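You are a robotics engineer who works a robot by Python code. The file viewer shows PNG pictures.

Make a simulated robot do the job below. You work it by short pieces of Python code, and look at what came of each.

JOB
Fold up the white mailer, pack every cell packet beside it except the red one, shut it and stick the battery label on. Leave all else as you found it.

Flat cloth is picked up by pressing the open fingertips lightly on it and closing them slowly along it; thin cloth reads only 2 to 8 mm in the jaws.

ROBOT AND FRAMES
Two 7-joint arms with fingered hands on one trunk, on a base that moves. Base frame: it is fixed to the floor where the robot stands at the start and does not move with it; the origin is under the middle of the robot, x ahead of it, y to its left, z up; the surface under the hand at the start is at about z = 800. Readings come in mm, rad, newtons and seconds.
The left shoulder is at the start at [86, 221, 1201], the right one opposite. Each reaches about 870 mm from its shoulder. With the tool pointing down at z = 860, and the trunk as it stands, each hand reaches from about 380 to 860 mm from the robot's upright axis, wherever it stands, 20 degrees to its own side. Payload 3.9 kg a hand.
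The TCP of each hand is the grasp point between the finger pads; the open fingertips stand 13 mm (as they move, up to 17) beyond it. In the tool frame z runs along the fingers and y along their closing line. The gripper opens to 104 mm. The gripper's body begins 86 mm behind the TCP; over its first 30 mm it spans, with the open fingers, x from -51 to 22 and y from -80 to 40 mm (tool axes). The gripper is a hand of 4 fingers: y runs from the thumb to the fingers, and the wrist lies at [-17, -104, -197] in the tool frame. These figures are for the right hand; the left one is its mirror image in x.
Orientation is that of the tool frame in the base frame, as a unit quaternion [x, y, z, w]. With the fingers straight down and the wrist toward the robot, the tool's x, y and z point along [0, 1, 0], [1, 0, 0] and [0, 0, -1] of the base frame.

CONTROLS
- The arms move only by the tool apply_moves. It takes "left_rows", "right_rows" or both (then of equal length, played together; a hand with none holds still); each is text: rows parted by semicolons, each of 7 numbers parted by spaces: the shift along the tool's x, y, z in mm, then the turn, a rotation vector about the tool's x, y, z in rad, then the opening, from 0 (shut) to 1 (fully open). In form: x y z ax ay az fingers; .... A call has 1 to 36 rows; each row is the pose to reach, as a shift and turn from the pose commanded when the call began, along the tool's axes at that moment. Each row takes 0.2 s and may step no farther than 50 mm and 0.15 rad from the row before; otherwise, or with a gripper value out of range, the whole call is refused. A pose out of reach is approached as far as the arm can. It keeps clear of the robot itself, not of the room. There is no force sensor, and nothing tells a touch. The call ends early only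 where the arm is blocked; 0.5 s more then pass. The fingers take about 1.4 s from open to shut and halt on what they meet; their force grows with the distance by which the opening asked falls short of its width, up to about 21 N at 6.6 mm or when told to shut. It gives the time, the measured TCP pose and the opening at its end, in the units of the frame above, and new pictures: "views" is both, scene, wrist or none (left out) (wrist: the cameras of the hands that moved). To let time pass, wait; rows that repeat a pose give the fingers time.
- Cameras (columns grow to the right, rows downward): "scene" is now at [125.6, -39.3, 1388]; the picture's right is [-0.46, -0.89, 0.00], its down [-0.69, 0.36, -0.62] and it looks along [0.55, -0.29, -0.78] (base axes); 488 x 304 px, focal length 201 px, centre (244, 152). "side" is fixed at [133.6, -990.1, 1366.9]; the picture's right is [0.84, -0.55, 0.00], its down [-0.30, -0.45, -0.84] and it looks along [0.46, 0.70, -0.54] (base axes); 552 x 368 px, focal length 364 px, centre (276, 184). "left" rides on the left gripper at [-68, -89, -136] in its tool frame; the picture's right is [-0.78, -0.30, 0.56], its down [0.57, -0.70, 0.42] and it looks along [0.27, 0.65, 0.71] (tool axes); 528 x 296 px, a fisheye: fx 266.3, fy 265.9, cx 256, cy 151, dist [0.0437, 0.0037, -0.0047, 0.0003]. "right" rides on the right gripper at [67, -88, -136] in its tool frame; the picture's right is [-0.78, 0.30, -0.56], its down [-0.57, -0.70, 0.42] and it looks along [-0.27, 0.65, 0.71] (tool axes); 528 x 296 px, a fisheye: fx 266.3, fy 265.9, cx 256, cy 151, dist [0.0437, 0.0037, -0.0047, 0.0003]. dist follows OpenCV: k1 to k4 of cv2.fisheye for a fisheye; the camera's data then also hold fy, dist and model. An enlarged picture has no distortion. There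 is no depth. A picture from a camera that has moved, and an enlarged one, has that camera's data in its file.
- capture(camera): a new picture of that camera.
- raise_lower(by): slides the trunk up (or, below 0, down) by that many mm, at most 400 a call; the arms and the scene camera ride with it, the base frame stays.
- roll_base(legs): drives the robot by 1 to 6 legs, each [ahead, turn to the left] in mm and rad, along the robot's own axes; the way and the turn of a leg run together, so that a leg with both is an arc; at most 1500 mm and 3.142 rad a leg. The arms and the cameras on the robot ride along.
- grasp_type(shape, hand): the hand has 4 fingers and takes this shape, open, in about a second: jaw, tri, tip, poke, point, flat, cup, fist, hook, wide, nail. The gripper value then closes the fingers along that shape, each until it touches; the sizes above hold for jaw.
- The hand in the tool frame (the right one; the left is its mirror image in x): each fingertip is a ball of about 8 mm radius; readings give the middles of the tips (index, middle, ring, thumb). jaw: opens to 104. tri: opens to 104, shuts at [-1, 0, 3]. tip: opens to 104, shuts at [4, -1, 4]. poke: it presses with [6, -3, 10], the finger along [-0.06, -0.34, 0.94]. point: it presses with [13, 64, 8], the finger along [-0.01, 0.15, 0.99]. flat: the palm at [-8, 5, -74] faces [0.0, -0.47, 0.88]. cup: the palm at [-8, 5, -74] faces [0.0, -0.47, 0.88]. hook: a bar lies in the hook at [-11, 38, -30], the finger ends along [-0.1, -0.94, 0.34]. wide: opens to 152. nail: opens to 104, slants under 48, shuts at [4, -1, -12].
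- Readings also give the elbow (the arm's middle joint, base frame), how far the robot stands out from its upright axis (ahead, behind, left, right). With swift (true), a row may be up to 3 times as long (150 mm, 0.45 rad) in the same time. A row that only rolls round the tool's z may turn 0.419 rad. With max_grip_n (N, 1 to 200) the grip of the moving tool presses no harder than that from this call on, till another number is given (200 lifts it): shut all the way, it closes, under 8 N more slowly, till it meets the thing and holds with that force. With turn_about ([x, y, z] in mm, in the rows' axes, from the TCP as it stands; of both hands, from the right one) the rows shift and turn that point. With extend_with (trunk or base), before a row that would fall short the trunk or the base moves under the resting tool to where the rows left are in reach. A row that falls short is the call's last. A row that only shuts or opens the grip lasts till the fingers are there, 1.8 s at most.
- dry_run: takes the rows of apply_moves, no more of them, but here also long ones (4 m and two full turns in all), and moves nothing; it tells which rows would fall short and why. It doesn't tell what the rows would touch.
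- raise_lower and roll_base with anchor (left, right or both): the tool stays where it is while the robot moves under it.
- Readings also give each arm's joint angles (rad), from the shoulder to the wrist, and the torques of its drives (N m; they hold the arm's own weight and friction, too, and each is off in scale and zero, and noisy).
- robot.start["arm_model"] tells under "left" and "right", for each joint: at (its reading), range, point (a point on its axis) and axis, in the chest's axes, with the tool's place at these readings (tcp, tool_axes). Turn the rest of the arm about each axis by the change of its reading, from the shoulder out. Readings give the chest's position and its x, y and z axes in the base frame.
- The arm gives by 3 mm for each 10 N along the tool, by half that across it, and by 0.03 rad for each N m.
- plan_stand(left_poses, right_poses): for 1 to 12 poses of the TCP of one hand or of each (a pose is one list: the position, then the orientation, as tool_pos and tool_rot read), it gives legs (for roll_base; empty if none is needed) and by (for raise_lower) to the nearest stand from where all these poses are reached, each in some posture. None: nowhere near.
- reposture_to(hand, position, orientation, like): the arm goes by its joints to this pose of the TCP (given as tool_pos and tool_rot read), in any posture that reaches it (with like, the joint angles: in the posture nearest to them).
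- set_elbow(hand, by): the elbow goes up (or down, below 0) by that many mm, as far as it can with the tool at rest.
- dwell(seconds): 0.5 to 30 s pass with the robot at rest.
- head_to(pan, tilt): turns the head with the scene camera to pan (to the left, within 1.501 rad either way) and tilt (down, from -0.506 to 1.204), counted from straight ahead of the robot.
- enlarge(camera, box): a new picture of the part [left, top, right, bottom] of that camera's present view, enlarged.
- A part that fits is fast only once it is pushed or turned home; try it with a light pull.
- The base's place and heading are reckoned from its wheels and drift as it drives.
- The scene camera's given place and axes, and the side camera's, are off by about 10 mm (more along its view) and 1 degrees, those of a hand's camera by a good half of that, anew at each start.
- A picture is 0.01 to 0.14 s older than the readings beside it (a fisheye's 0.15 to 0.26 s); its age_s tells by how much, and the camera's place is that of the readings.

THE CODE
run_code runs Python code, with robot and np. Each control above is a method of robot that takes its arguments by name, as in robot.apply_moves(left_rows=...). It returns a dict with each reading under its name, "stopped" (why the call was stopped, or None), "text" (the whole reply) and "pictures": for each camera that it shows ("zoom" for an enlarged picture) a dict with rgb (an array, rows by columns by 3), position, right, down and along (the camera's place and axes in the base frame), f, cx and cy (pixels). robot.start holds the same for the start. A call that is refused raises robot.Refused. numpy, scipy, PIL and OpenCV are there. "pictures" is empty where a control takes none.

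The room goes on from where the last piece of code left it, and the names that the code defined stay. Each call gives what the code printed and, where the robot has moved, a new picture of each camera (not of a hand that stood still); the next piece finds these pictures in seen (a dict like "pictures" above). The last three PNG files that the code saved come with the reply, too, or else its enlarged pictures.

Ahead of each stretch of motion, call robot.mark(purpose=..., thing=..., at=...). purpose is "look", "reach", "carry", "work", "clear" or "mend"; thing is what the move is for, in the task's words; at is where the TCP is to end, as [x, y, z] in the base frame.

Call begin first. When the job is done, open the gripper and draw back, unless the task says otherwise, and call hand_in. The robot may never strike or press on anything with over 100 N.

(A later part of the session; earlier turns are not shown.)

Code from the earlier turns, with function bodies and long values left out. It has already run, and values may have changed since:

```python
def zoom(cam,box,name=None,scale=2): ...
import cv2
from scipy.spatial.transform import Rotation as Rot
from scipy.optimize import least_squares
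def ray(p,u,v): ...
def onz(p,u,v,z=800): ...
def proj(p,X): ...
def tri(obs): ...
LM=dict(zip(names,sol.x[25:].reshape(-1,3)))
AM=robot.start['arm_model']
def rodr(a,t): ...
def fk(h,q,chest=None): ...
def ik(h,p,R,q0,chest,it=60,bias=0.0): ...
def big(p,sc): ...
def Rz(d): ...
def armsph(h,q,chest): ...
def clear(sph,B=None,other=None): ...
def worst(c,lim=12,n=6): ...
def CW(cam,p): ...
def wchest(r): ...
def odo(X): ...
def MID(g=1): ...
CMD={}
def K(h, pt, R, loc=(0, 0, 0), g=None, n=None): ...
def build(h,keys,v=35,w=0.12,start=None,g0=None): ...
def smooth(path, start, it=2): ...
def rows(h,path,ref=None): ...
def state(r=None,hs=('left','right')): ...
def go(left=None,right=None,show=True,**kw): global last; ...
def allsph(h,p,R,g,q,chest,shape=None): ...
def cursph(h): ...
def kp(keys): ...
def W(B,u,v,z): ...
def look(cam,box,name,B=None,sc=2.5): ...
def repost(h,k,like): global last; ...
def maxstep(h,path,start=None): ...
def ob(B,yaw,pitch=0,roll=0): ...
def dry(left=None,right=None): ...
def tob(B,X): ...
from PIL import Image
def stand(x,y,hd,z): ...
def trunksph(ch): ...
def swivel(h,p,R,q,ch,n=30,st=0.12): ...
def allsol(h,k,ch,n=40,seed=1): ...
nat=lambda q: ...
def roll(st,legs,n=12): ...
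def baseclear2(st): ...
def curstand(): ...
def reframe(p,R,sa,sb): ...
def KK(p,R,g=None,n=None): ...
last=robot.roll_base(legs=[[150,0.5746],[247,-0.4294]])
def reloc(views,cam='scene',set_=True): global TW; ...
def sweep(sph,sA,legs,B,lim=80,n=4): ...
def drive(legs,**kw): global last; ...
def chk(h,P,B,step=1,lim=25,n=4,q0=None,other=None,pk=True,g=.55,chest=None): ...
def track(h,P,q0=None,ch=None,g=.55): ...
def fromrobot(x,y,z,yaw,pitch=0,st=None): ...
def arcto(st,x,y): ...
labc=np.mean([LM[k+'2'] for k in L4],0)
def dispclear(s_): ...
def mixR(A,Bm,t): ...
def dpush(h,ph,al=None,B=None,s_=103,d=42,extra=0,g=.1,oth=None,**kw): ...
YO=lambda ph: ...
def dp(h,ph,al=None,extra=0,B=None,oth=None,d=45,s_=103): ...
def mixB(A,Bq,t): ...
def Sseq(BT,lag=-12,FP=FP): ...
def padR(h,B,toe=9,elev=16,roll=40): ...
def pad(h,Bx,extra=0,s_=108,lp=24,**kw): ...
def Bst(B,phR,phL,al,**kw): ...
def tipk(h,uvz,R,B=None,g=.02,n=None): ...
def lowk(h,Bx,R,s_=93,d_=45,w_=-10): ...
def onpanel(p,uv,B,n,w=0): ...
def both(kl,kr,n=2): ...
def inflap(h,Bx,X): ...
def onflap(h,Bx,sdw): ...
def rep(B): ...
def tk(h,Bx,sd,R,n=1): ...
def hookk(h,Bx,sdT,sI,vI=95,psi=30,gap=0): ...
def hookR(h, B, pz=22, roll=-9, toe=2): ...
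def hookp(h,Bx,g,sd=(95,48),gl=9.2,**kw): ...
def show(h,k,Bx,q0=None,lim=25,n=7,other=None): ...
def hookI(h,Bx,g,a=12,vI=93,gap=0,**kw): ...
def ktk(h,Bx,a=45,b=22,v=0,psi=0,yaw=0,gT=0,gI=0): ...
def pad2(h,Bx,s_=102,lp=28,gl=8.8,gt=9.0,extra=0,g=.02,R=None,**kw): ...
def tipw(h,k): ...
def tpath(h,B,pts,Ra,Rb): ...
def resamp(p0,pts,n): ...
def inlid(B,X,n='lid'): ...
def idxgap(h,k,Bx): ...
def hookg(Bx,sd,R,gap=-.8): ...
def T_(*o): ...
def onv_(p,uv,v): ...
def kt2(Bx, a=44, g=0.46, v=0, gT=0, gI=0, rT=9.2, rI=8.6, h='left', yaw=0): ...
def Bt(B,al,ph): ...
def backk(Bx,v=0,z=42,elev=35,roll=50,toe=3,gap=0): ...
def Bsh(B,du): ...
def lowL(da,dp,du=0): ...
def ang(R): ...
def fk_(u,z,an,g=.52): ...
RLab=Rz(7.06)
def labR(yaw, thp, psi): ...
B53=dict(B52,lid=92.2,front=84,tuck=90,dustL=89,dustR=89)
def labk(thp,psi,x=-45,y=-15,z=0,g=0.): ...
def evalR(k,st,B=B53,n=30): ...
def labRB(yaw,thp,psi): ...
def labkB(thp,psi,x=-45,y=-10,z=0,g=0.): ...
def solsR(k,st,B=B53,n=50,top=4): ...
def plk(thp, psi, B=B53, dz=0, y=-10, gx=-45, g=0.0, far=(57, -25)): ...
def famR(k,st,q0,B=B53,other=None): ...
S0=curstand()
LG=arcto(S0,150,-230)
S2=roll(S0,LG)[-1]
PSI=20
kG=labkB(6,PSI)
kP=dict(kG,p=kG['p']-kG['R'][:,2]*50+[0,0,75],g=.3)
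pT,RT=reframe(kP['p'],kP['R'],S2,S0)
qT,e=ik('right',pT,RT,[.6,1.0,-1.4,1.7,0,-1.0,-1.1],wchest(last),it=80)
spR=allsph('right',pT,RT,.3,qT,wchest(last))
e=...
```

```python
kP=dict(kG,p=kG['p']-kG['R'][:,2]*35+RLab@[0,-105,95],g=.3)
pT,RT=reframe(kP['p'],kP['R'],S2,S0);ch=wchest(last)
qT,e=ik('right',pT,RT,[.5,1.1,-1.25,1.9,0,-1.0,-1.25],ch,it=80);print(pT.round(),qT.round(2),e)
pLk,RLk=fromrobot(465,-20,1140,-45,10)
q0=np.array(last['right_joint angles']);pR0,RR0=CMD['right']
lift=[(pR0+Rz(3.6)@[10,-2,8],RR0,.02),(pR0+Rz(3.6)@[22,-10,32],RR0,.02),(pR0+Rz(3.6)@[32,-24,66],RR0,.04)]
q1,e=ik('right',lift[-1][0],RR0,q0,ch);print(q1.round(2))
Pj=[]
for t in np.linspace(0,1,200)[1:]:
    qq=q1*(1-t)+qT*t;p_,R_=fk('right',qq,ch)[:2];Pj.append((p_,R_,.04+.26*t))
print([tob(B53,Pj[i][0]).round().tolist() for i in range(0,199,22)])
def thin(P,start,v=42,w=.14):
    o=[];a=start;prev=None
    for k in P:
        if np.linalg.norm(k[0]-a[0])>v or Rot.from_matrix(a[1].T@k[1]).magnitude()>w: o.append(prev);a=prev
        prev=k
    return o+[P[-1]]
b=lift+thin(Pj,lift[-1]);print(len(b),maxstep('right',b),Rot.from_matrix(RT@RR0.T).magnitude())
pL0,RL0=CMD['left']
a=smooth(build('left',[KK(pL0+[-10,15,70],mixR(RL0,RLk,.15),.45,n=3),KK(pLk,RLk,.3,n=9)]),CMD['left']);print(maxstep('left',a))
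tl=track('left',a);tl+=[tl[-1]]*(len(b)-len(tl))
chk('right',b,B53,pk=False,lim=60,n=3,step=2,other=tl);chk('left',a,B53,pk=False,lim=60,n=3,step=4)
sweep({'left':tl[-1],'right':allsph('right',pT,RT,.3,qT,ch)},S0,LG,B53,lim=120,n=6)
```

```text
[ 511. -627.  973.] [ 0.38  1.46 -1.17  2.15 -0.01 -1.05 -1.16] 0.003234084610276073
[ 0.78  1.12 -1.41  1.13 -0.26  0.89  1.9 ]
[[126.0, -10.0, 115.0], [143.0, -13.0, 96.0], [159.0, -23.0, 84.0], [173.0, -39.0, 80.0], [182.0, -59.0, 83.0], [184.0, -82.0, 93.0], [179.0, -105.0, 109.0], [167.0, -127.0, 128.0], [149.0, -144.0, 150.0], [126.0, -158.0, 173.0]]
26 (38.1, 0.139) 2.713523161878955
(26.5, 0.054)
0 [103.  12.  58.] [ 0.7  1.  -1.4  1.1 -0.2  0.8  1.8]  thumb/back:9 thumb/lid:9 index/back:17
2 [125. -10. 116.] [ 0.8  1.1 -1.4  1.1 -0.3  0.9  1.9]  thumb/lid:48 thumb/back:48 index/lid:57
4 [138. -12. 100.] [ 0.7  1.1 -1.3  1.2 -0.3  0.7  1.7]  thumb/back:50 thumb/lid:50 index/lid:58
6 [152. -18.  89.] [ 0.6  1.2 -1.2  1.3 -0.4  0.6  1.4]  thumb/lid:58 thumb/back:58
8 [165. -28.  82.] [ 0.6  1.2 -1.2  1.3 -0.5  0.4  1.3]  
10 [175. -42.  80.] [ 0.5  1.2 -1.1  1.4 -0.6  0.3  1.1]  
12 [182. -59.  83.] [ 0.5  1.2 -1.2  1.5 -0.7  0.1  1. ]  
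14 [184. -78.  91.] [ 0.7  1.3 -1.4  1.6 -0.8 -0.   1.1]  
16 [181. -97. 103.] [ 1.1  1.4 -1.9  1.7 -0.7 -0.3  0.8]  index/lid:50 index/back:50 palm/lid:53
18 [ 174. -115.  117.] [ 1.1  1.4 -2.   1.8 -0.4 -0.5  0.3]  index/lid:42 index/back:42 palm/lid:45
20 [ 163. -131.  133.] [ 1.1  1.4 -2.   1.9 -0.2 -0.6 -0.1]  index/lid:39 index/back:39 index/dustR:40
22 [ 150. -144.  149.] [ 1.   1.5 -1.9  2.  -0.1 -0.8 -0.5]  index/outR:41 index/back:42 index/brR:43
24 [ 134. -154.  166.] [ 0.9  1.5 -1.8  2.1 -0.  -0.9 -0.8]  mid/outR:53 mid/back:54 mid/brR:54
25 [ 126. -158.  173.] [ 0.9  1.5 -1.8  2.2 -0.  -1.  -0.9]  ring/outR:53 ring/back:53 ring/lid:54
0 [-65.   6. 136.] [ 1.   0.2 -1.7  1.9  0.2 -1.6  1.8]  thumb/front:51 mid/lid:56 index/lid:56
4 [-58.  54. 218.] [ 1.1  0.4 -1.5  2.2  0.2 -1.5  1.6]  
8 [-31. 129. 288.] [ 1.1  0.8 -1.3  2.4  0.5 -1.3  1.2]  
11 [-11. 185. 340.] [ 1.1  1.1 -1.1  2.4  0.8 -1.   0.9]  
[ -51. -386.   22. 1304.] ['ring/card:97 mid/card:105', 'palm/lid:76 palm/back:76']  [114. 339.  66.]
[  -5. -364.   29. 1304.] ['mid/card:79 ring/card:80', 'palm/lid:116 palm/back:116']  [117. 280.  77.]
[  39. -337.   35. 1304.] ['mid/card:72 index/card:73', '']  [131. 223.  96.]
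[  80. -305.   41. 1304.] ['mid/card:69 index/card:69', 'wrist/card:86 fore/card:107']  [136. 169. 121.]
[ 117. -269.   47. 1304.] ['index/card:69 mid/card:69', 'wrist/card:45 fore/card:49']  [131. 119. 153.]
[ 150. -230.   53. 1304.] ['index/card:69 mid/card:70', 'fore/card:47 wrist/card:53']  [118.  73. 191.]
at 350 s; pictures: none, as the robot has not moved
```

```python
def bez(P,t):
    P=[np.array(p,float) for p in P]
    while len(P)>1: P=[a*(1-t)+b*t for a,b in zip(P[:-1],P[1:])]
    return P[0]
pre=[(pR0+Rz(3.6)@[10,-1,6],RR0,.02),(pR0+Rz(3.6)@[22,-4,20],mixR(RR0,RT,.02),.02)]
for mode in ('slerp','joint'):
    P_=[]
    for i,t in enumerate(np.linspace(0,1,200)[1:]):
        R_=mixR(pre[-1][1],RT,t) if mode=='slerp' else Pj[i][1]
        P_.append((bez([pre[-1][0],W(B53,165,-10,140),W(B53,170,-110,175),pT],t),R_,.02+.28*t))
    b=pre+thin(P_,pre[-1]);print(mode,len(b),maxstep('right',b))
    tl=track('left',a);tl+=[tl[-1]]*(len(b)-len(tl));chk('right',b,B53,pk=False,lim=70,n=3,step=2,other=tl)
    if mode=='slerp': bS=b
dry(left=a,right=bS);dry(left=a,right=b)
```

```text
slerp 22 (18.7, 0.134)
0 [103.  13.  56.] [ 0.7  1.  -1.4  1.1 -0.2  0.8  1.8]  thumb/back:9 thumb/lid:9 index/back:17
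2 [122.   7.  80.] [ 0.8  1.  -1.5  1.1 -0.4  0.9  1.8]  thumb/back:31 thumb/lid:31 index/back:35
4 [135.  -4.  99.] [ 1.   1.1 -1.5  1.1 -0.6  0.9  1.8]  thumb/lid:49 thumb/back:49 index/lid:50
6 [144. -18. 116.] [ 1.1  1.1 -1.6  1.1 -0.8  0.9  1.8]  index/lid:64 index/back:64 thumb/lid:68
8 [151. -35. 131.] [ 1.1  1.1 -1.6  1.2 -1.   0.9  1.8]  
10 [155. -54. 143.] [ 1.2  1.2 -1.6  1.3 -1.2  0.9  1.8]  
12 [156. -74. 154.] [ 1.2  1.2 -1.6  1.4 -1.5  0.9  1.8]  
14 [154. -95. 162.] [ 1.3  1.3 -1.6  1.6 -1.7  0.9  1.9]  
16 [ 150. -115.  168.] [ 1.2  1.4 -1.6  1.7 -2.   0.9  1.9]  
18 [ 142. -134.  172.] [ 1.2  1.4 -1.6  1.9 -2.3  1.   1.9]  index/outR:65 index/back:66 index/lid:67
20 [ 132. -151.  173.] [ 1.1  1.5 -1.6  2.  -2.6  1.   1.9]  mid/outR:60 ring/lid:61 ring/back:61
21 [ 126. -158.  173.] [ 1.   1.5 -1.5  2.1 -2.8  1.   1.9]  ring/outR:53 ring/back:53 ring/lid:54
joint 25 (18.7, 0.139)
0 [103.  13.  56.] [ 0.7  1.  -1.4  1.1 -0.2  0.8  1.8]  thumb/back:9 thumb/lid:9 index/back:17
2 [122.   7.  80.] [ 0.7  1.1 -1.4  1.2 -0.3  0.8  1.7]  thumb/back:30 thumb/lid:30 index/lid:36
4 [134.  -3.  97.] [ 0.6  1.2 -1.3  1.3 -0.4  0.6  1.6]  thumb/back:45 thumb/lid:45 index/back:52
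6 [143. -15. 113.] [ 0.6  1.3 -1.2  1.5 -0.5  0.4  1.4]  thumb/lid:61 thumb/back:61 index/lid:66
8 [149. -30. 126.] [ 0.6  1.3 -1.2  1.6 -0.6  0.3  1.3]  
10 [154. -46. 138.] [ 0.6  1.4 -1.2  1.7 -0.7  0.1  1.3]  
12 [156. -64. 149.] [ 1.   1.5 -1.6  1.8 -0.9 -0.   1.3]  
14 [156. -82. 157.] [ 1.4  1.5 -2.2  1.9 -0.6 -0.3  0.9]  
16 [ 153. -101.  164.] [ 1.3  1.5 -2.2  2.  -0.4 -0.5  0.4]  
18 [ 148. -119.  169.] [ 1.2  1.5 -2.1  2.1 -0.2 -0.6 -0.1]  index/lid:70 index/back:70
20 [ 142. -134.  172.] [ 1.1  1.5 -1.9  2.1 -0.1 -0.8 -0.4]  index/outR:62 index/back:62 index/lid:63
22 [ 134. -148.  173.] [ 1.   1.5 -1.8  2.1 -0.1 -0.9 -0.7]  index/outR:59 index/brR:60 index/back:60
24 [ 126. -158.  173.] [ 0.9  1.5 -1.8  2.2 -0.  -1.  -0.9]  ring/outR:53 ring/back:53 ring/lid:54
dry: every row is in reach
dry: every row is in reach
at 350 s; pictures: scene, side
```

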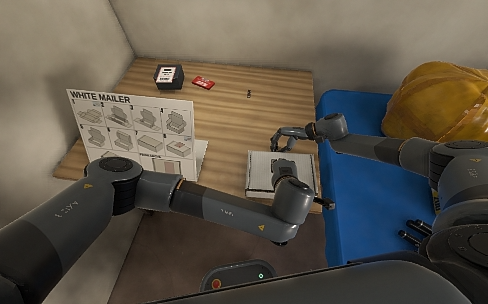

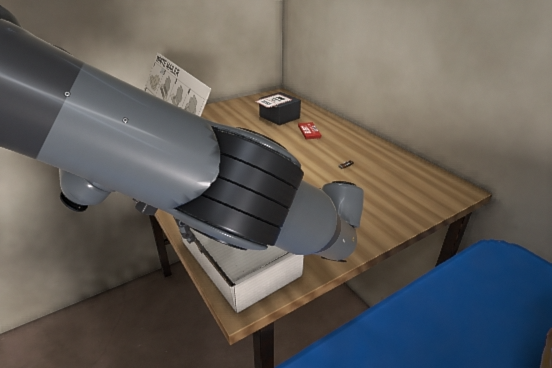

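```python
qs,e=ik('right',pre[-1][0],pre[-1][1],q0,ch);qE=qT.copy()
def jpath(qs,qE,pos,n=200,ch=None,h='right'):
    o=[];q=qs.copy();Q=[]
    for t in np.linspace(0,1,n)[1:]:
        qq=qs*(1-t)+qE*t;tgt=pos(t)
        def r_(x): z=qq.copy();z[[0,1,3]]=x;return fk(h,z,ch)[0]-tgt
        x=least_squares(r_,q[[0,1,3]]).x;q=qq.copy();q[[0,1,3]]=x;o.append((*fk(h,q,ch)[:2],t));Q.append(q.copy())
    return o,Q
P_,Q_=jpath(qs,qE,lambda t:bez([pre[-1][0],W(B53,165,-10,140),W(B53,170,-110,175),pT],t),120,ch)
b=pre+thin([(p_,R_,.02+.28*t) for p_,R_,t in P_],pre[-1],w=.145);print(len(b),maxstep('right',b),[q.round(1).tolist() for q in Q_[::24]])
tl=track('left',a);tl+=[tl[-1]]*(len(b)-len(tl));chk('right',b,B53,pk=False,lim=70,n=3,step=2,other=tl)
test=[(*fk('right',qT+np.array([0,0,0,0,-d,0,0]),ch)[:2],.3) for d in (.3,.6,.9,1.2)]
print(robot.dry_run(right_rows=rows('right',b+test))['text'][:600])
print(robot.dry_run(right_rows=rows('right',bS+test))['text'][:600])
```

```text
26 (18.7, 0.143) [[0.8, 1.0, -1.4, 1.1, -0.3, 0.8, 1.8], [0.7, 1.3, -1.4, 1.5, -0.2, 0.4, 1.2], [0.6, 1.4, -1.3, 1.8, -0.2, 0.1, 0.6], [0.6, 1.5, -1.3, 2.0, -0.1, -0.3, -0.0], [0.5, 1.5, -1.2, 2.1, -0.1, -0.7, -0.6]]
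0 [103.  13.  56.] [ 0.7  1.  -1.4  1.1 -0.2  0.8  1.8]  thumb/back:9 thumb/lid:9 index/back:17
2 [121.   7.  78.] [ 0.7  1.1 -1.4  1.1 -0.3  0.8  1.7]  thumb/back:29 thumb/lid:29 index/back:34
4 [132.  -1.  95.] [ 0.7  1.2 -1.3  1.3 -0.4  0.6  1.5]  thumb/lid:44 thumb/back:44 index/lid:48
6 [141. -12. 109.] [ 0.6  1.2 -1.2  1.4 -0.5  0.5  1.4]  thumb/lid:59 thumb/back:59 index/lid:61
8 [147. -25. 122.] [ 0.5  1.3 -1.1  1.6 -0.5  0.4  1.2]  
10 [152. -40. 134.] [ 0.5  1.4 -1.1  1.6 -0.7  0.2  1.1]  
12 [155. -56. 144.] [ 0.6  1.4 -1.2  1.7 -0.8  0.1  1.1]  
14 [156. -73. 153.] [ 1.   1.5 -1.7  1.8 -0.9 -0.1  1.1]  
16 [155. -90. 160.] [ 1.3  1.5 -2.1  1.9 -0.6 -0.3  0.7]  
18 [ 152. -107.  166.] [ 1.2  1.5 -2.1  2.  -0.4 -0.5  0.2]  
20 [ 147. -124.  170.] [ 1.1  1.6 -2.   2.1 -0.2 -0.6 -0.2]  index/lid:66 index/back:66 index/dustR:67
22 [ 140. -139.  172.] [ 1.   1.5 -1.9  2.1 -0.1 -0.8 -0.5]  index/outR:59 index/back:60 index/brR:60
24 [ 130. -153.  173.] [ 0.9  1.5 -1.8  2.1 -0.1 -0.9 -0.8]  mid/outR:59 ring/back:59 ring/lid:59
25 [ 126. -158.  173.] [ 0.9  1.5 -1.8  2.2 -0.  -1.  -0.9]  ring/outR:53 ring/back:53 ring/lid:54
right hand would fall short: row 28 (row 28: joint 5 at its end (1 is at the shoulder); short by 1.0 mm and 0.052 rad; another posture of the arm reaches the last pose; with extend_with the robot looks for a place from which the rows are in reach)
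right fingertips at the last pose, as now bent (base frame): [[474.0, -491.0, 1163.0], [470.0, -476.0, 1155.0], [462.0, -461.0, 1146.0], [458.0, -485.0, 1171.0]]
right hand would fall short: row 23 (row 23: joint 3, 5 at its end (1 is at the shoulder); short by 31.0 mm and 0.175 rad; another posture of the arm reaches the last pose; with extend_with the robot looks for a place from which the rows are in reach)
right fingertips at the last pose, as now bent (base frame): [[474.0, -491.0, 1163.0], [470.0, -476.0, 1155.0], [462.0, -461.0, 1146.0], [458.0, -485.0, 1171.0]]
at 350 s; pictures: scene, side
```

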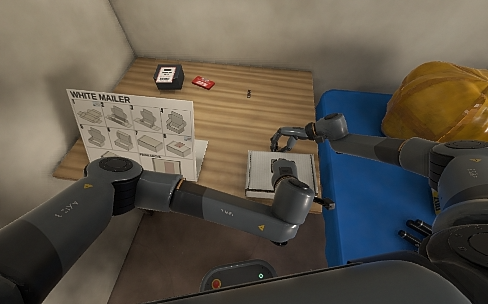

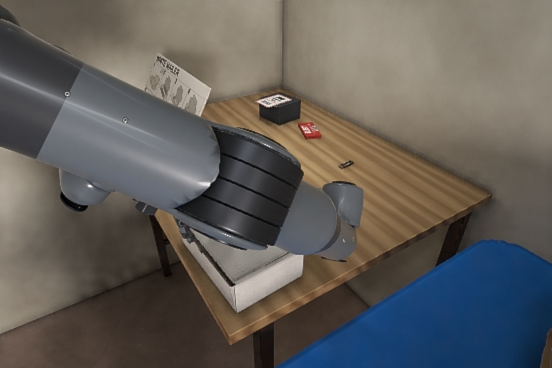

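```python
pM=W(B53,150,-45,185);RM=mixR(RR0,RT,.0)
qm,e=ik('right',pM,RM,q0,ch);qm2=qm*.8+qT*.2;RM=fk('right',qm2,ch)[1]
b=pre[:1]+smooth(build('right',[KK(pR0+Rz(3.6)@[26,-5,30],RR0,.04,n=2),KK(pM,RM,.3,n=7)],start=pre[0][:2]),pre[0][:2],1);print(len(b),maxstep('right',b))
tl=track('left',a);qm=chk('right',b,B53,pk=False,lim=70,n=3,step=3,other=tl[:len(b)])
for t in np.linspace(0,1,7):
    qq=qm*(1-t)+qT*t;p_,R_=fk('right',qq,ch)[:2];print(tob(B53,p_).round(),worst(clear(allsph('right',p_,R_,.3,qq,ch),B53,tl[-1]),100,3))
if dry(left=a,right=b):
    robot.mark(purpose='clear',thing='white mailer',at=odo(pM))
    go(left=a,right=b)
    pc=look('scene',[235,130,345,215],'c.png',None,2.4)
```

```text
10 (17.5, 0.088)
0 [103.  13.  56.] [ 0.7  1.  -1.4  1.1 -0.2  0.8  1.8]  thumb/back:9 thumb/lid:9 index/back:17
3 [124.   2.  95.] [ 0.7  1.1 -1.4  1.2 -0.3  0.8  1.8]  thumb/lid:33 thumb/back:33 index/lid:44
6 [137. -22. 140.] [ 0.7  1.3 -1.3  1.4 -0.4  0.7  1.7]  thumb/lid:70 thumb/back:70
9 [150. -45. 185.] [ 0.7  1.4 -1.2  1.5 -0.4  0.6  1.5]  
[150. -45. 185.] 
[174. -50. 171.] 
[189. -66. 163.] 
[192. -90. 162.] upper/cam:99 fore/cam:99
[ 181. -115.  164.] index/lid:82 index/back:82 palm/lid:86
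[ 158. -139.  169.] index/outR:62 index/back:62 index/lid:62
[ 126. -158.  173.] ring/outR:53 ring/back:53 ring/lid:54
dry: every row is in reach
left tcp [ 353.7 -292.4 1140.3] err [1.4 0.1 0.3] rot err [-0.1  0.2 -0.2] w 32.1 q [ 1.21  1.15 -1.25  2.44  0.8  -0.94  1.  ] el [93.4, 90.5, 1311.3] 
   tips [[370.6, -311.7, 1139.9], [380.6, -294.1, 1140.1], [390.2, -276.1, 1144.2], [333.4, -281.4, 1133.0]] loc [[-8.7, 23.7, 4.6], [11.5, 23.9, 4.3], [31.9, 24.3, 0.2], [-0.2, -24.0, 3.2]] tau [12.73, 1.64, 8.02, 1.57, -1.19, 0.47, 0.28]
right tcp [ 528.4 -512.1  983.2] err [ 1.   0.  -1.8] rot err [-0.1 -0.  -0.1] w 31.4 q [ 0.66  1.41 -1.18  1.52 -0.38  0.58  1.52] el [203.1, -828.3, 1276.5] 
   tips [[527.8, -487.8, 986.3], [546.9, -493.2, 985.8], [566.6, -501.1, 989.3], [521.2, -533.2, 974.0]] loc [[8.7, 22.6, 3.7], [-11.2, 23.7, 4.3], [-32.3, 23.9, 0.4], [-0.3, -24.1, 2.4]] tau [11.01, 10.33, 8.4, 0.91, 0.84, 0.16, 0.09]
chest z 1304.0 clock 353.4 stopped None
at 353 s; pictures: scene, right, left, side, c.png
```

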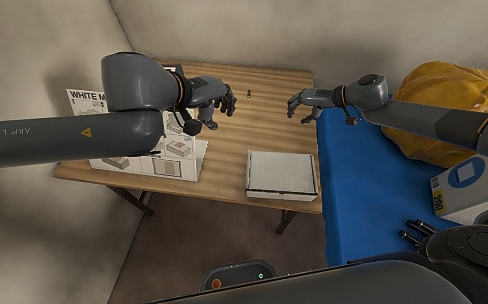

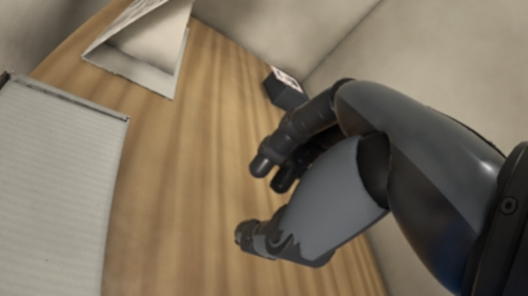

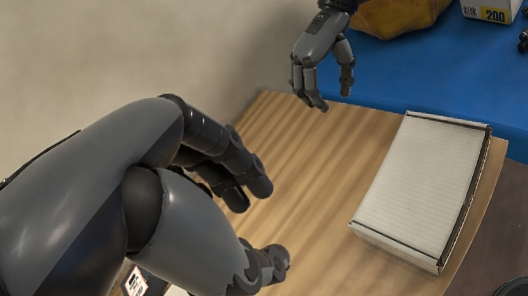

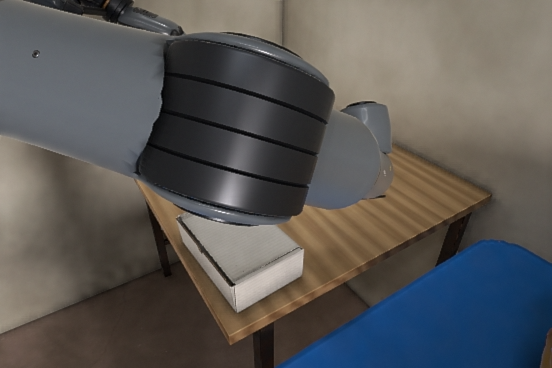

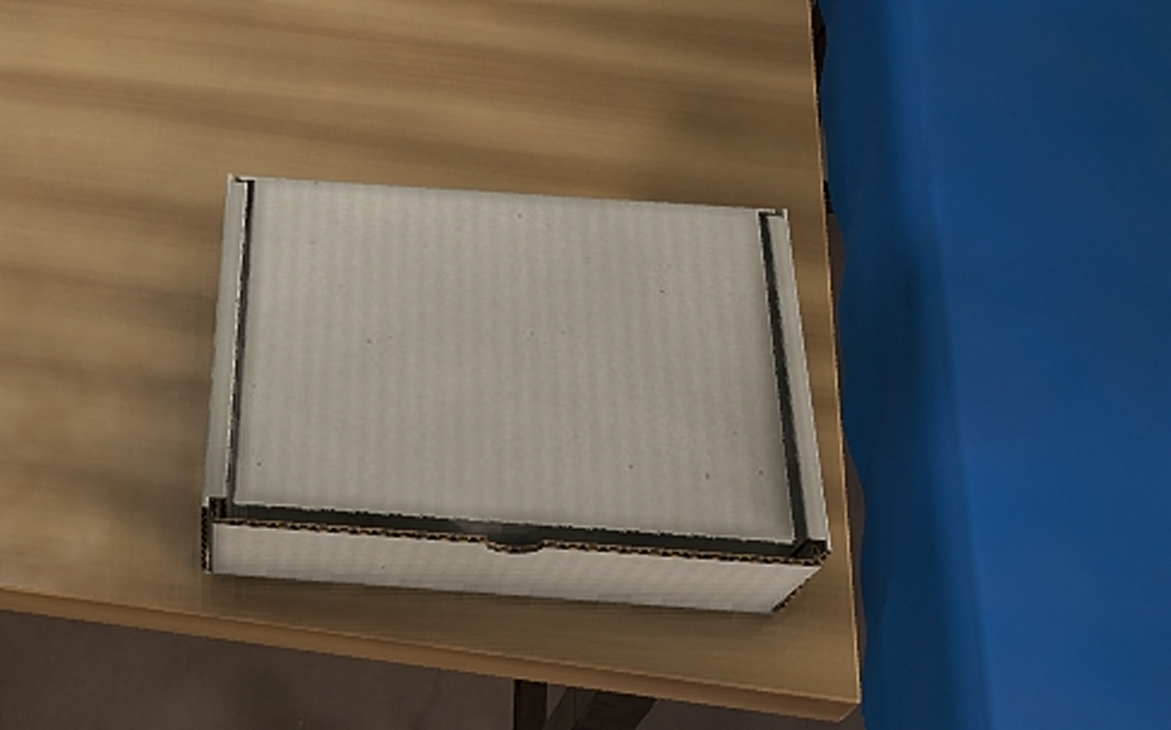

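```python
LM.update(lidBL=onz(pc,253/2.4,181/2.4,874) if False else None) if False else None
def pz_(p,uv,z):
    o,d=ray(p,uv[0]/p['sc'],uv[1]/p['sc']);return o+d*(z-o[2])/d[2]
for k_,uv,z in (('cBL',(229,174),874),('cBR',(788,210),874),('cFL',(236,502),871),('cFR',(793,541),871),('cLidBL',(254,181),874.5),('cLidBR',(759,211),874.5)):
    LM[k_]=pz_(pc,uv,z);print(k_,tob(B53,LM[k_]).round(1))
ch=wchest(last);qm=np.array(last['right_joint angles']);pT2=pT+[0,0,8]
qT,e=ik('right',pT2,RT,[.15,1.33,-.98,2.15,0,-1.08,-1.38],ch,it=80);print(qT.round(2),e);oL=cursph('left')
ok=True
for t in np.linspace(0,1,9):
    qq=qm*(1-t)+qT*t;p_,R_=fk('right',qq,ch)[:2];c=clear(allsph('right',p_,R_,.3,qq,ch),B53,oL);print(tob(B53,p_).round(),worst(c,110,3));ok&=min(c.values())>40
S0=curstand();LG=arcto(S0,150,-230)
sweep({'left':oL,'right':allsph('right',pT2,RT,.3,qT,ch)},S0,LG,B53,lim=120,n=6)
if ok:
    robot.mark(purpose='reach',thing='battery label',at=odo(kG['p']))
    repost('right',KK(pT2,RT),qT)
```

```text
cBL [ 76.9 118.3  74. ]
cBR [  73.4 -121.3   74. ]
cFL [-73.  108.1  71. ]
cFR [ -75.7 -105.5   71. ]
cLidBL [ 73.7 107.4  74.5]
cLidBR [  71.7 -108.7   74.5]
[ 0.16  1.38 -0.9   2.16  0.   -1.08 -1.31] 0.02148943923554516
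[150. -45. 184.] 
[170. -45. 174.] upper/cam:109 fore/cam:109
[185. -53. 169.] upper/cam:107 fore/cam:107
[194. -67. 167.] upper/cam:105 fore/cam:105
[195. -86. 168.] upper/cam:104 fore/cam:104
[ 188. -106.  171.] index/lid:95 index/back:95 palm/lid:98
[ 173. -126.  175.] index/lid:78 index/back:78 index/dustR:80
[ 152. -144.  178.] index/outR:66 index/back:67 index/brR:67
[ 126. -158.  181.] ring/outR:61 ring/back:61 ring/lid:61
[ -51. -386.   22. 1304.] ['ring/card:96 mid/card:105', 'palm/lid:83 palm/back:83']  [114. 339.  66.]
[  -5. -364.   29. 1304.] ['mid/card:78 ring/card:80', '']  [117. 279.  77.]
[  39. -337.   35. 1304.] ['mid/card:71 index/card:72', '']  [131. 222.  95.]
[  80. -305.   41. 1304.] ['mid/card:69 index/card:70', 'wrist/card:88 fore/card:96']  [136. 169. 121.]
[ 117. -270.   47. 1304.] ['index/card:69 mid/card:69', 'fore/card:37 wrist/card:38']  [131. 119. 153.]
[ 150. -230.   53. 1304.] ['index/card:69 mid/card:70', 'fore/card:39 wrist/card:49']  [117.  73. 191.]
right tcp [ 511.5 -626.2  980.3] err [ 0.7  0.5 -0.7] rot err [-0.  -0.2  0.2] w 31.4 q [ 0.16  1.38 -0.91  2.15 -0.01 -1.07 -1.31] el [140.6, -853.8, 1234.5] 
   tips [[511.7, -634.2, 957.2], [515.6, -614.7, 956.7], [515.4, -593.2, 957.6], [516.0, -627.5, 1004.1]] loc [[8.7, 22.6, 3.7], [-11.2, 23.7, 4.3], [-32.3, 23.9, 0.4], [-0.3, -24.1, 2.4]] tau [6.9, 8.72, 6.83, 4.24, -1.19, -0.24, 0.04]
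chest z 1305.6 clock 356.9 stopped None
at 357 s; pictures: scene, right, side
```

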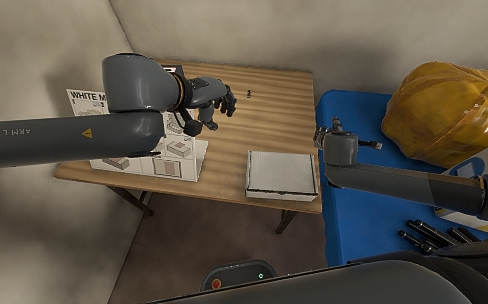

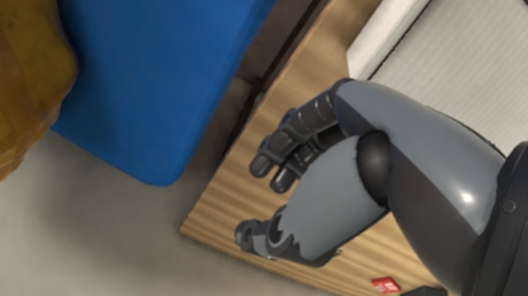

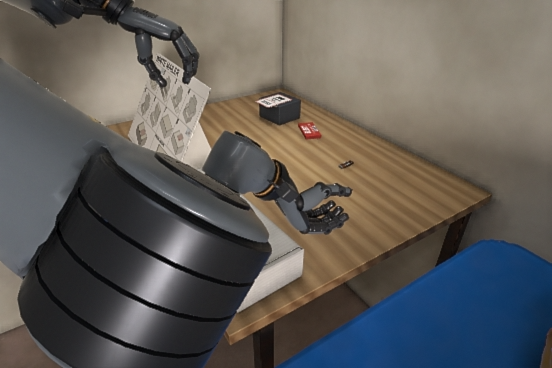

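```python
S0=curstand();sph={'left':cursph('left'),'right':cursph('right')};qR=np.array(last['right_joint angles'])
def sweepmin(sph,sA,legs,B,n=14):
    m=(1e9,)
    for st in roll(sA,legs,n):
        for h in sph:
            s2={k:((X-[sA[0],sA[1],0])@Rz(st[2]-sA[2]).T+[st[0],st[1],0],r) for k,(X,r) in sph[h].items()}
            c=clear(s2,B);k_=min(c,key=c.get)
            if c[k_]<m[0]: m=(round(c[k_]),h,k_,np.round(st[:3]))
    return m,np.min([baseclear2(st) for st in roll(sA,legs,n)],0).round()
for xy in ((150,-230),(170,-235),(170,-250),(180,-240),(150,-255)):
    lg=arcto(S0,*xy);st=roll(S0,lg)[-1];print(np.round(st),sweepmin(sph,S0,lg,B53))
    ch=stand(*st);pa,Ra=reframe(*CMD['right'],S0,st);q=qR.copy();kA=dict(kG,p=kG['p']-kG['R'][:,2]*40);m=1e9
    for p_,R_,g_ in build('right',[dict(kA,g=.3,n=8),dict(kG,g=.3,n=2)],start=(pa,Ra)):
        q,e=ik('right',p_,R_,q,ch,it=25);c=clear(armsph('right',q,ch),B53);m=min(m,min(c.values()))
    print('     pick',q.round(1),round(e),round(m),(pa-labc).round())
```

```text
[ 150. -230.   53. 1306.] ((31, 'right', ('fore', 'card'), array([ 136., -247.,   50.])), array([112.,  74.,  64.]))
     pick [ 0.4  0.8 -1.1  1.5 -0.1 -1.  -1.4] 0 40 [ -63. -139.  107.]
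[ 170. -235.   47. 1306.] ((62, 'left', ('thumb', 'card'), array([ 170., -235.,   47.])), array([107.,  65.,  65.]))
     pick [ 0.5  0.7 -1.1  1.5 -0.1 -1.  -1.4] 0 59 [ -28. -206.  107.]
[ 170. -250.   43. 1306.] ((62, 'left', ('thumb', 'card'), array([ 119., -293.,   37.])), array([103.,  75.,  65.]))
     pick [ 0.6  0.6 -1.2  1.3 -0.1 -1.  -1.5] 0 58 [ -19. -273.  107.]
[ 180. -240.   44. 1306.] ((62, 'left', ('thumb', 'card'), array([ 127., -286.,   38.])), array([103.,  62.,  65.]))
     pick [ 0.6  0.6 -1.2  1.4 -0.1 -1.  -1.5] 0 63 [ -11. -248.  107.]
[ 150. -255.   45. 1306.] ((62, 'left', ('thumb', 'card'), array([ 150., -255.,   45.])), array([106.,  90.,  64.]))
     pick [ 0.6  0.6 -1.2  1.3 -0.  -1.  -1.5] 0 46 [ -43. -254.  107.]
at 357 s; pictures: none, as the robot has not moved
```

```python
LG=arcto(S0,170,-235);print(LG)
robot.mark(purpose='reach',thing='battery label',at=odo(kG['p']))
drive(LG);state()
zs=zoom('scene',[150,40,400,200]);q_=CW('scene',zs);Image.fromarray(big(q_,2.4)).save('c.png')
for k_ in ('labFL2','labFR2','labNL2','labNR2','redFL','redNR','redFR','redNL','cBL','cBR','cardTR','cardB'): print(k_,(proj(q_,LM[k_])[0]*2.4).round())
```

```text
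[(np.float64(322.20202703687926), np.float64(0.5453106547365802))]
stopped None stand [ 170.7 -237.3   46.6 1305. ]
left tcp [ 504.3   85.1 1139.3] err [0. 0. 0.] rot err [0. 0. 0.] w 32.1 q [ 1.21  1.15 -1.26  2.44  0.78 -0.93  1.01] el [99.2, 269.9, 1313.4] 
   tips [[528.7, 77.0, 1139.0], [528.3, 97.2, 1139.2], [527.5, 117.6, 1143.2], [481.3, 84.2, 1132.0]] loc [[-8.7, 23.7, 4.6], [11.5, 23.9, 4.3], [31.9, 24.3, 0.2], [-0.2, -24.0, 3.2]] tau [12.24, 2.58, 8.21, 1.73, -1.05, 0.67, 0.18]
right tcp [ 811.4 -121.8  980.2] err [0. 0. 0.] rot err [0. 0. 0.] w 31.4 q [ 0.16  1.38 -0.91  2.15 -0.   -1.07 -1.31] el [618.3, -520.4, 1233.2] 
   tips [[815.5, -128.7, 957.1], [809.0, -109.9, 956.6], [798.1, -91.5, 957.5], [816.0, -120.7, 1003.9]] loc [[8.7, 22.6, 3.7], [-11.2, 23.7, 4.3], [-32.3, 23.9, 0.4], [-0.3, -24.1, 2.4]] tau [6.74, 8.78, 6.82, 4.07, -1.09, -0.27, -0.03]
chest z 1305.0 clock 359.5 stopped None
labFL2 [583. 283.]
labFR2 [657. 312.]
labNL2 [528. 360.]
labNR2 [605. 393.]
redFL [740. 382.]
redNR [774. 487.]
redFR [818. 462.]
redNL [697. 405.]
cBL [ 885. 1078.]
cBR [1348. 1398.]
cardTR [723. 745.]
cardB [659. 818.]
at 360 s; pictures: scene, right, left, side, c.png
```

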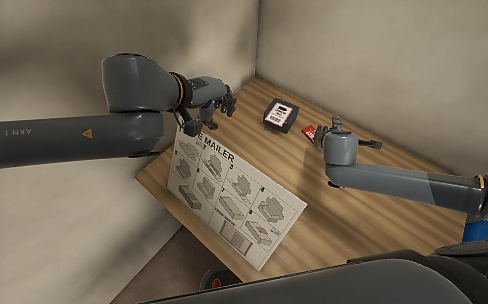

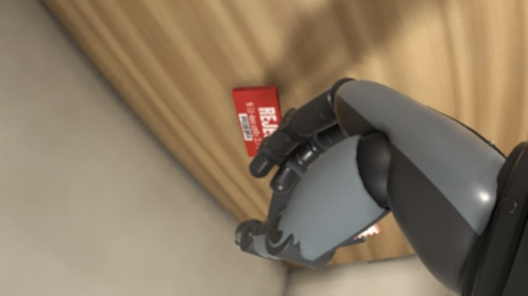

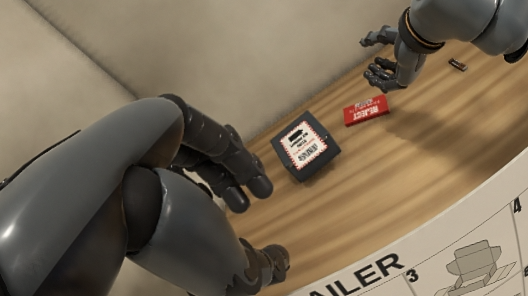

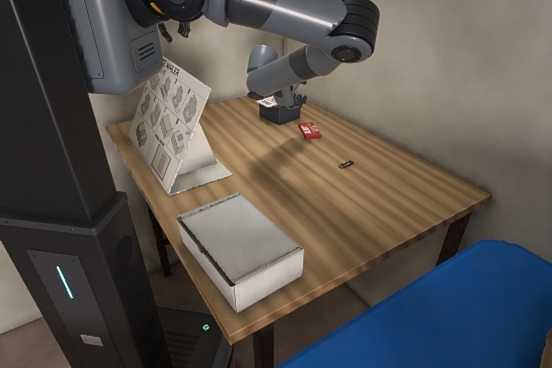

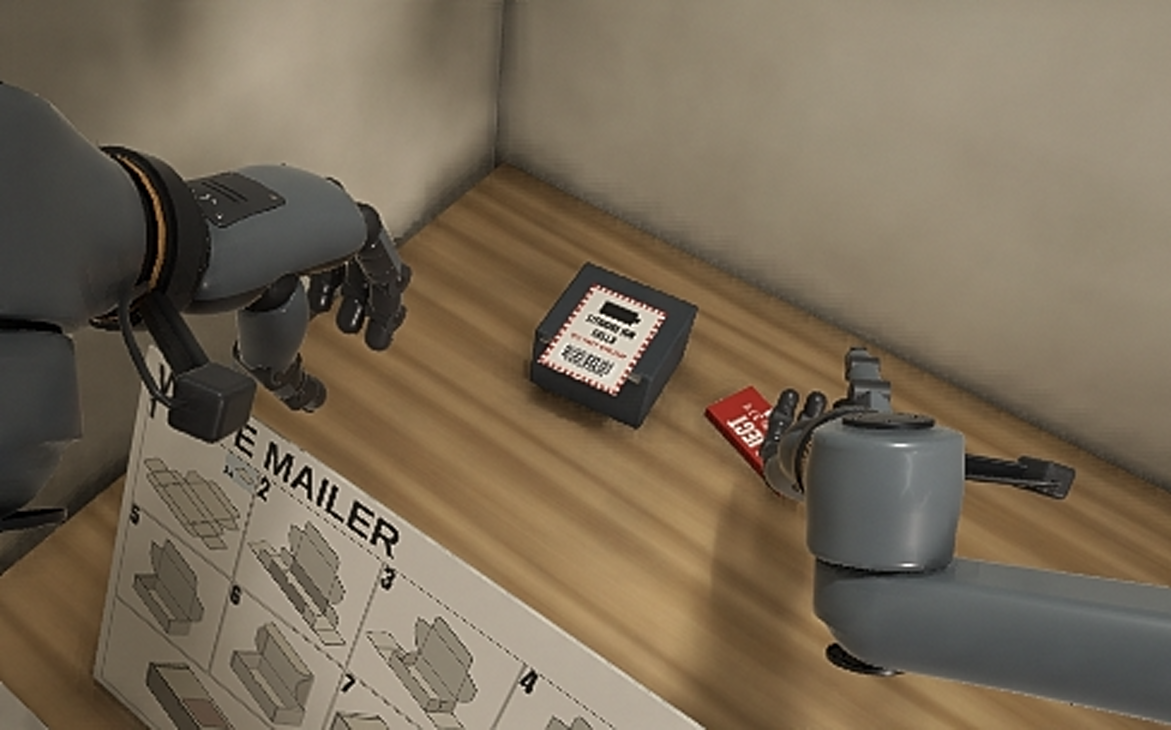

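```python
z1=zoom('scene',[255,90,335,140]);Image.fromarray(big(CW('scene',z1),2.4)).save('c.png')
z2=zoom('scene',[230,190,330,280]);Image.fromarray(big(CW('scene',z2),2.4)).save('d.png')
z3=zoom('left',[265,105,345,185]);Image.fromarray(big(CW('left',z3),2.0)).save('l.png')
for z_,cam,sc,ks in ((z1,'scene',2.4,('labFL2','labFR2','labNL2','labNR2','redFL','redNL')),(z2,'scene',2.4,('cardTR','cardF')),(z3,'left',2,('labFL2','labFR2','labNL2','labNR2','dispbarL','dispbarR'))):
    print([(k_,(proj(CW(cam,z_),LM[k_])[0]*sc).round().tolist()) for k_ in ks])
```

```text
[('labFL2', [284.0, 176.0]), ('labFR2', [521.0, 270.0]), ('labNL2', [110.0, 423.0]), ('labNR2', [354.0, 529.0]), ('redFL', [788.0, 493.0]), ('redNL', [650.0, 567.0])]
[('cardTR', [789.0, 108.0]), ('cardF', [407.0, 655.0])]
[('labFL2', [149.0, 515.0]), ('labFR2', [479.0, 246.0]), ('labNL2', [392.0, 896.0]), ('labNR2', [781.0, 595.0]), ('dispbarL', [281.0, 848.0]), ('dispbarR', [769.0, 463.0])]
at 360 s; pictures: c.png, d.png, l.png
```

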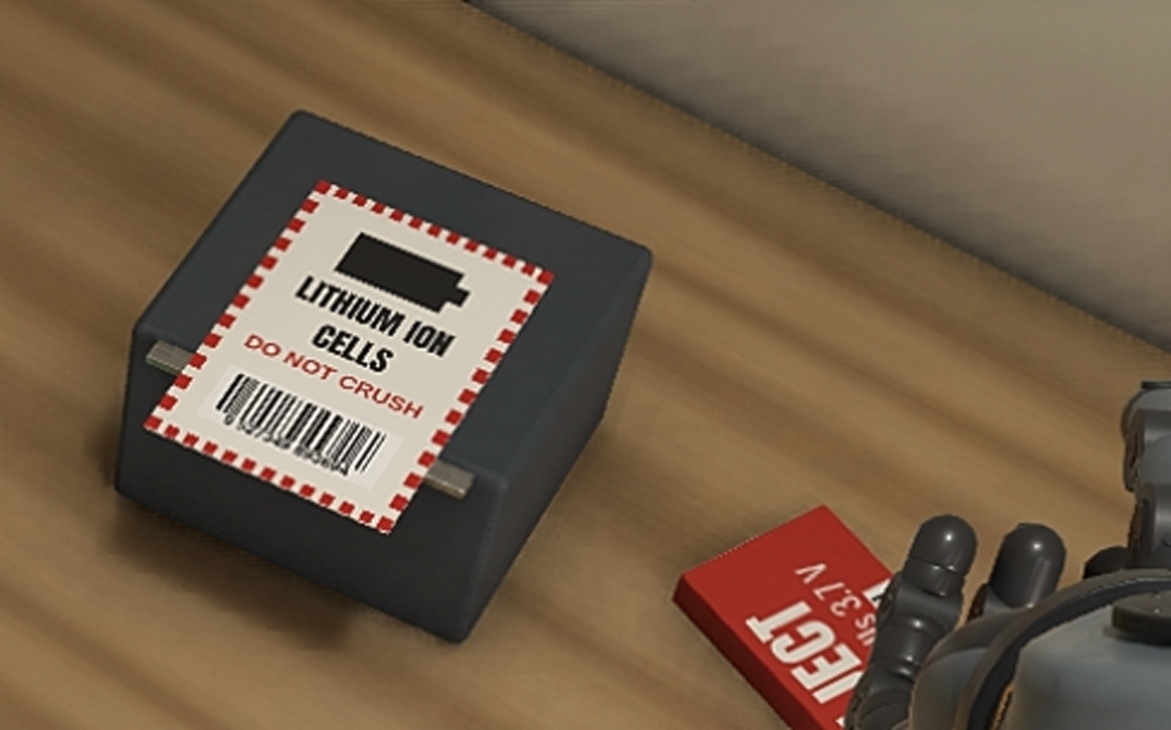

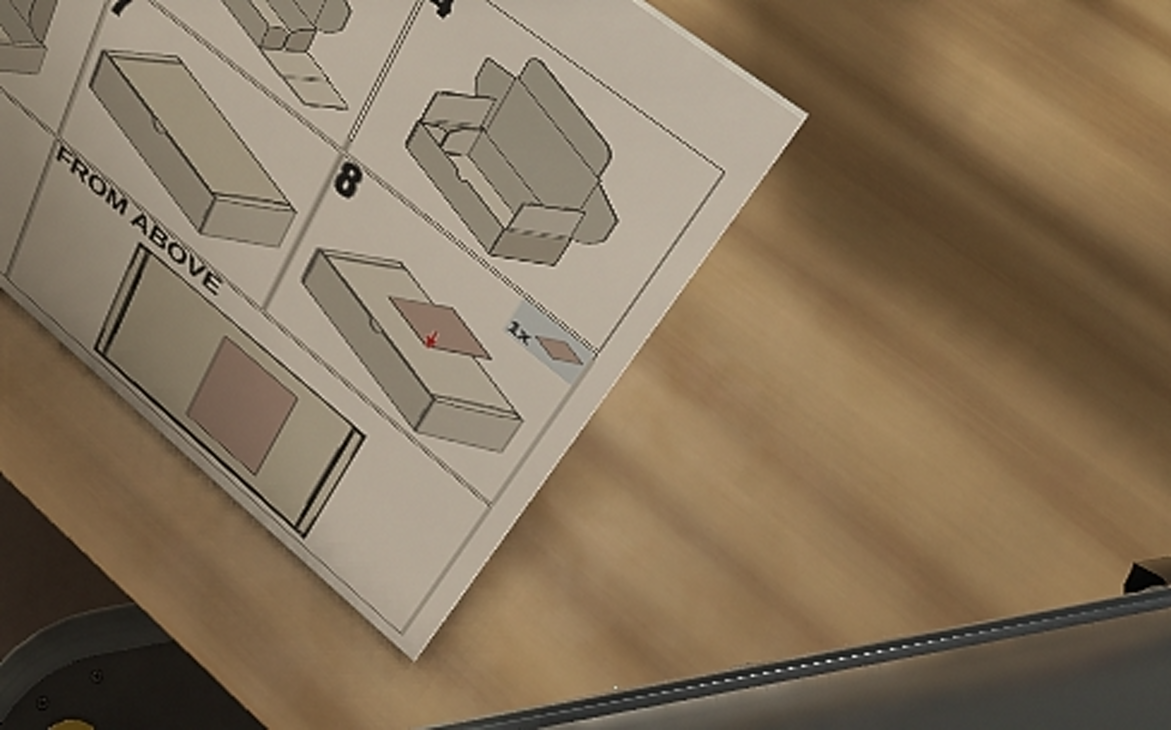

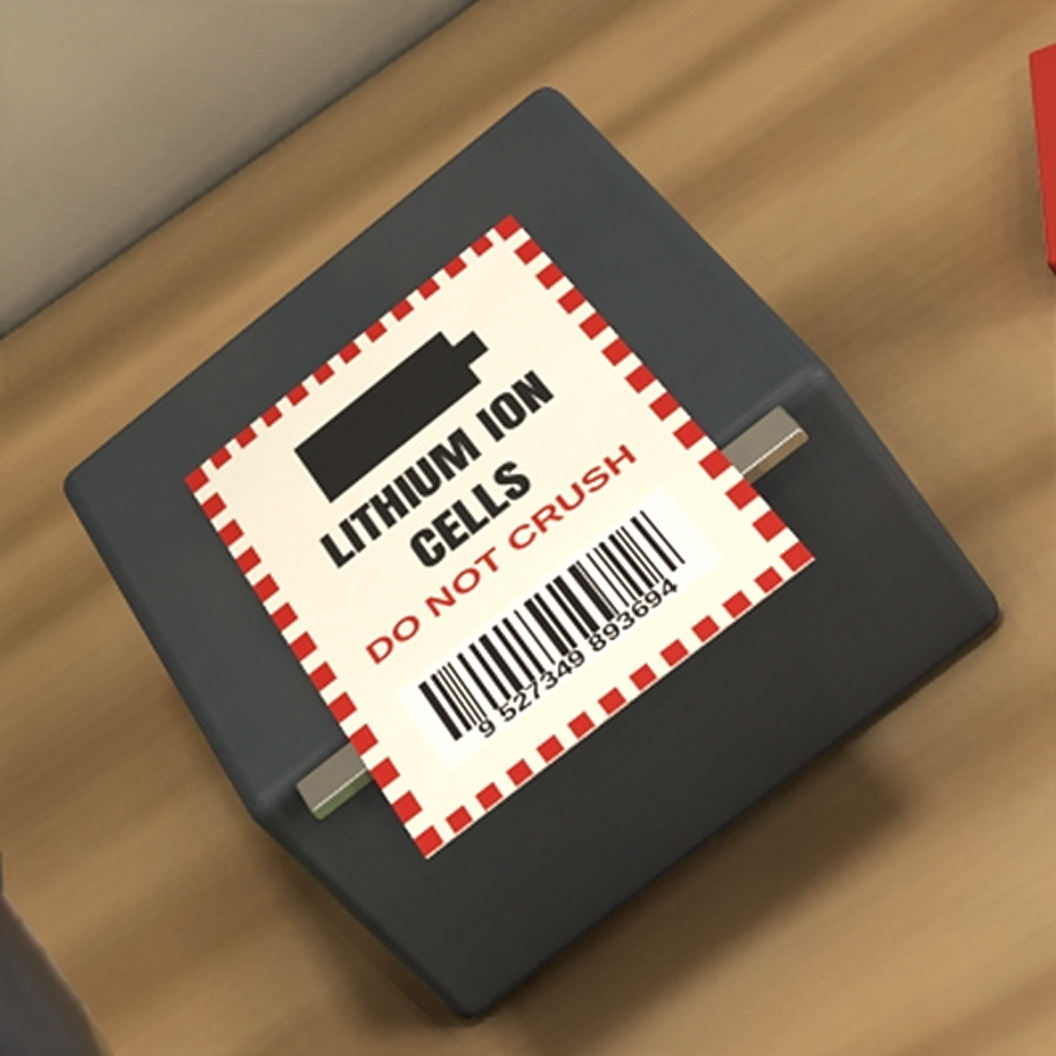

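```python
z3['cam']='left'
o1={'labFL2':(320,179),'labFR2':(555,273),'labNL2':(144,427),'labNR2':(388,534)};o3={'labFL2':(185,481),'labFR2':(511,215),'labNL2':(426,859),'labNR2':(816,561)}
reloc([(z1,2.4,o1),(z2,2.4,{'cardTR':(808,115),'cardF':(414,660)}),(z3,2,dict(o3,dispbarL=(314,811),dispbarR=(805,430)))])
q1,q3=CW('scene',z1),CW('left',z3);Xs={}
for k_ in o1:
    X,e=tri([(q1,o1[k_][0]/2.4,o1[k_][1]/2.4),(q3,o3[k_][0]/2,o3[k_][1]/2)]);Xs[k_]=X;print(k_,X.round(1),e,((X-labc)@RLab).round(1))
Hm=cv2.getPerspectiveTransform(np.float32([(141,243),(365,433),(305,537),(94,350)]),np.float32([(77,120),(77,-120),(-77,-120),(-77,120)]))
print(cv2.perspectiveTransform(np.float32([[(226,336),(298,400),(257,474),(188,412)]]),Hm).round(1))
```

```text
shift [-0.17  1.55  0.57] res mm [[-1.5, 0.6], [-0.9, 1.2], [-1.3, 0.2], [-1.3, 0.4], [-0.7, 0.3], [0.7, -0.5], [-0.5, -0.9], [0.6, -1.2], [-0.2, -0.8], [0.0, -0.9], [-0.1, -0.6], [-0.1, -0.9]]
[ 170.5 -235.7   47.1 1305. ]
labFL2 [897.4 144.3 866.5] [0.4, 0.4] [66.5 40.3 -7.7]
labFR2 [905.7  66.9 868.2] [0.5, 0.5] [ 65.2 -37.5  -6.1]
labNL2 [782.6 129.7 865.3] [0.3, 0.3] [-49.3  39.9  -9. ]
labNR2 [790.5  52.5 867. ] [0.5, 0.5] [-50.9 -37.7  -7.3]
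[[[ 56.4  17.9]
  [ 53.9 -60.2]
  [-55.8 -59.4]
  [-54.6  18.3]]]
at 360 s; pictures: none, as the robot has not moved
```

```python
kG=labkB(5,20,x=-45,y=-8)
kA=dict(kG,p=kG['p']-kG['R'][:,2]*42,g=.3)
pR0,RR0=CMD['right']
P_=[(bez([pR0,pR0+[-45,60,-15],kA['p']-kG['R'][:,2]*25+[0,-10,25],kA['p']],t),mixR(RR0,kG['R'],t),.3) for t in np.linspace(0,1,100)[1:]]
b=thin(P_,CMD['right'],v=26);print(len(b),maxstep('right',b))
oL=cursph('left')
for sp in track('right',b+kp([dict(kG,g=.3),dict(kG,g=0.01)])):
    c=clear(sp,B53,oL);c={k:v for k,v in c.items() if k[1]!='disp'};c.update(dispclear(sp));print(worst(c,50,5))
if dry(right=b):
    robot.mark(purpose='reach',thing='battery label',at=odo(kG['p']))
    go(right=b)
    pr=look('right',[60,40,316,296],'r.png',None,2.0);pl=look('left',[240,90,400,250],'l.png',None,2.0);ps=look('side',[235,70,315,135],'s.png',None,2.0)
    for p_ in (pr,pl,ps): print([(k_,(proj(p_,LM[k_])[0]*2).round().tolist()) for k_ in ('labFL2','labFR2','labNL2','labNR2')])
```

```text
9 (25.6, 0.018)

fore/card:45
fore/card:39 wrist/card:44
fore/card:37 wrist/card:38
fore/card:36 wrist/card:36
fore/card:38 wrist/card:38 mid/label:47 ring/label:49
mid/label:36 index/label:38 fore/card:42 wrist/card:42 ring/label:45
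index/label:27 mid/label:32 ring/label:42 ring/table:45 thumb/label:47
index/label:23 mid/label:28 thumb/label:29 ring/table:29 index/table:31
index/dispenser:10 ring/label:13 index/bar:13 mid/label:14 index/label:14
ring/label:-2 mid/label:-1 index/label:-1 thumb/label:0 index/bar:1
dry: every row is in reach
right tcp [752.3  63.4 878.5] err [-0.4  1.2  0.6] rot err [ 0.1 -0.1  0. ] w 31.4 q [ 0.47  0.73 -1.17  1.59 -0.16 -1.11 -1.38] el [609.1, -366.9, 1106.5] 
   tips [[757.6, 57.2, 855.4], [749.0, 75.2, 854.9], [736.0, 92.2, 855.7], [756.4, 65.0, 902.3]] loc [[8.7, 22.6, 3.7], [-11.2, 23.7, 4.3], [-32.3, 23.9, 0.4], [-0.3, -24.1, 2.4]] tau [11.05, 3.83, 6.47, 5.3, -1.11, -0.06, -0.05]
chest z 1306.0 clock 361.9 stopped None
[('labFL2', [596.0, 776.0]), ('labFR2', [415.0, 646.0]), ('labNL2', [881.0, 749.0]), ('labNR2', [703.0, 573.0])]
[('labFL2', [235.0, 341.0]), ('labFR2', [388.0, 218.0]), ('labNL2', [347.0, 516.0]), ('labNR2', [527.0, 378.0])]
[('labFL2', [591.0, 274.0]), ('labFR2', [743.0, 337.0]), ('labNL2', [327.0, 357.0]), ('labNR2', [475.0, 425.0])]
at 362 s; pictures: scene, right, side, r.png, l.png, s.png
```

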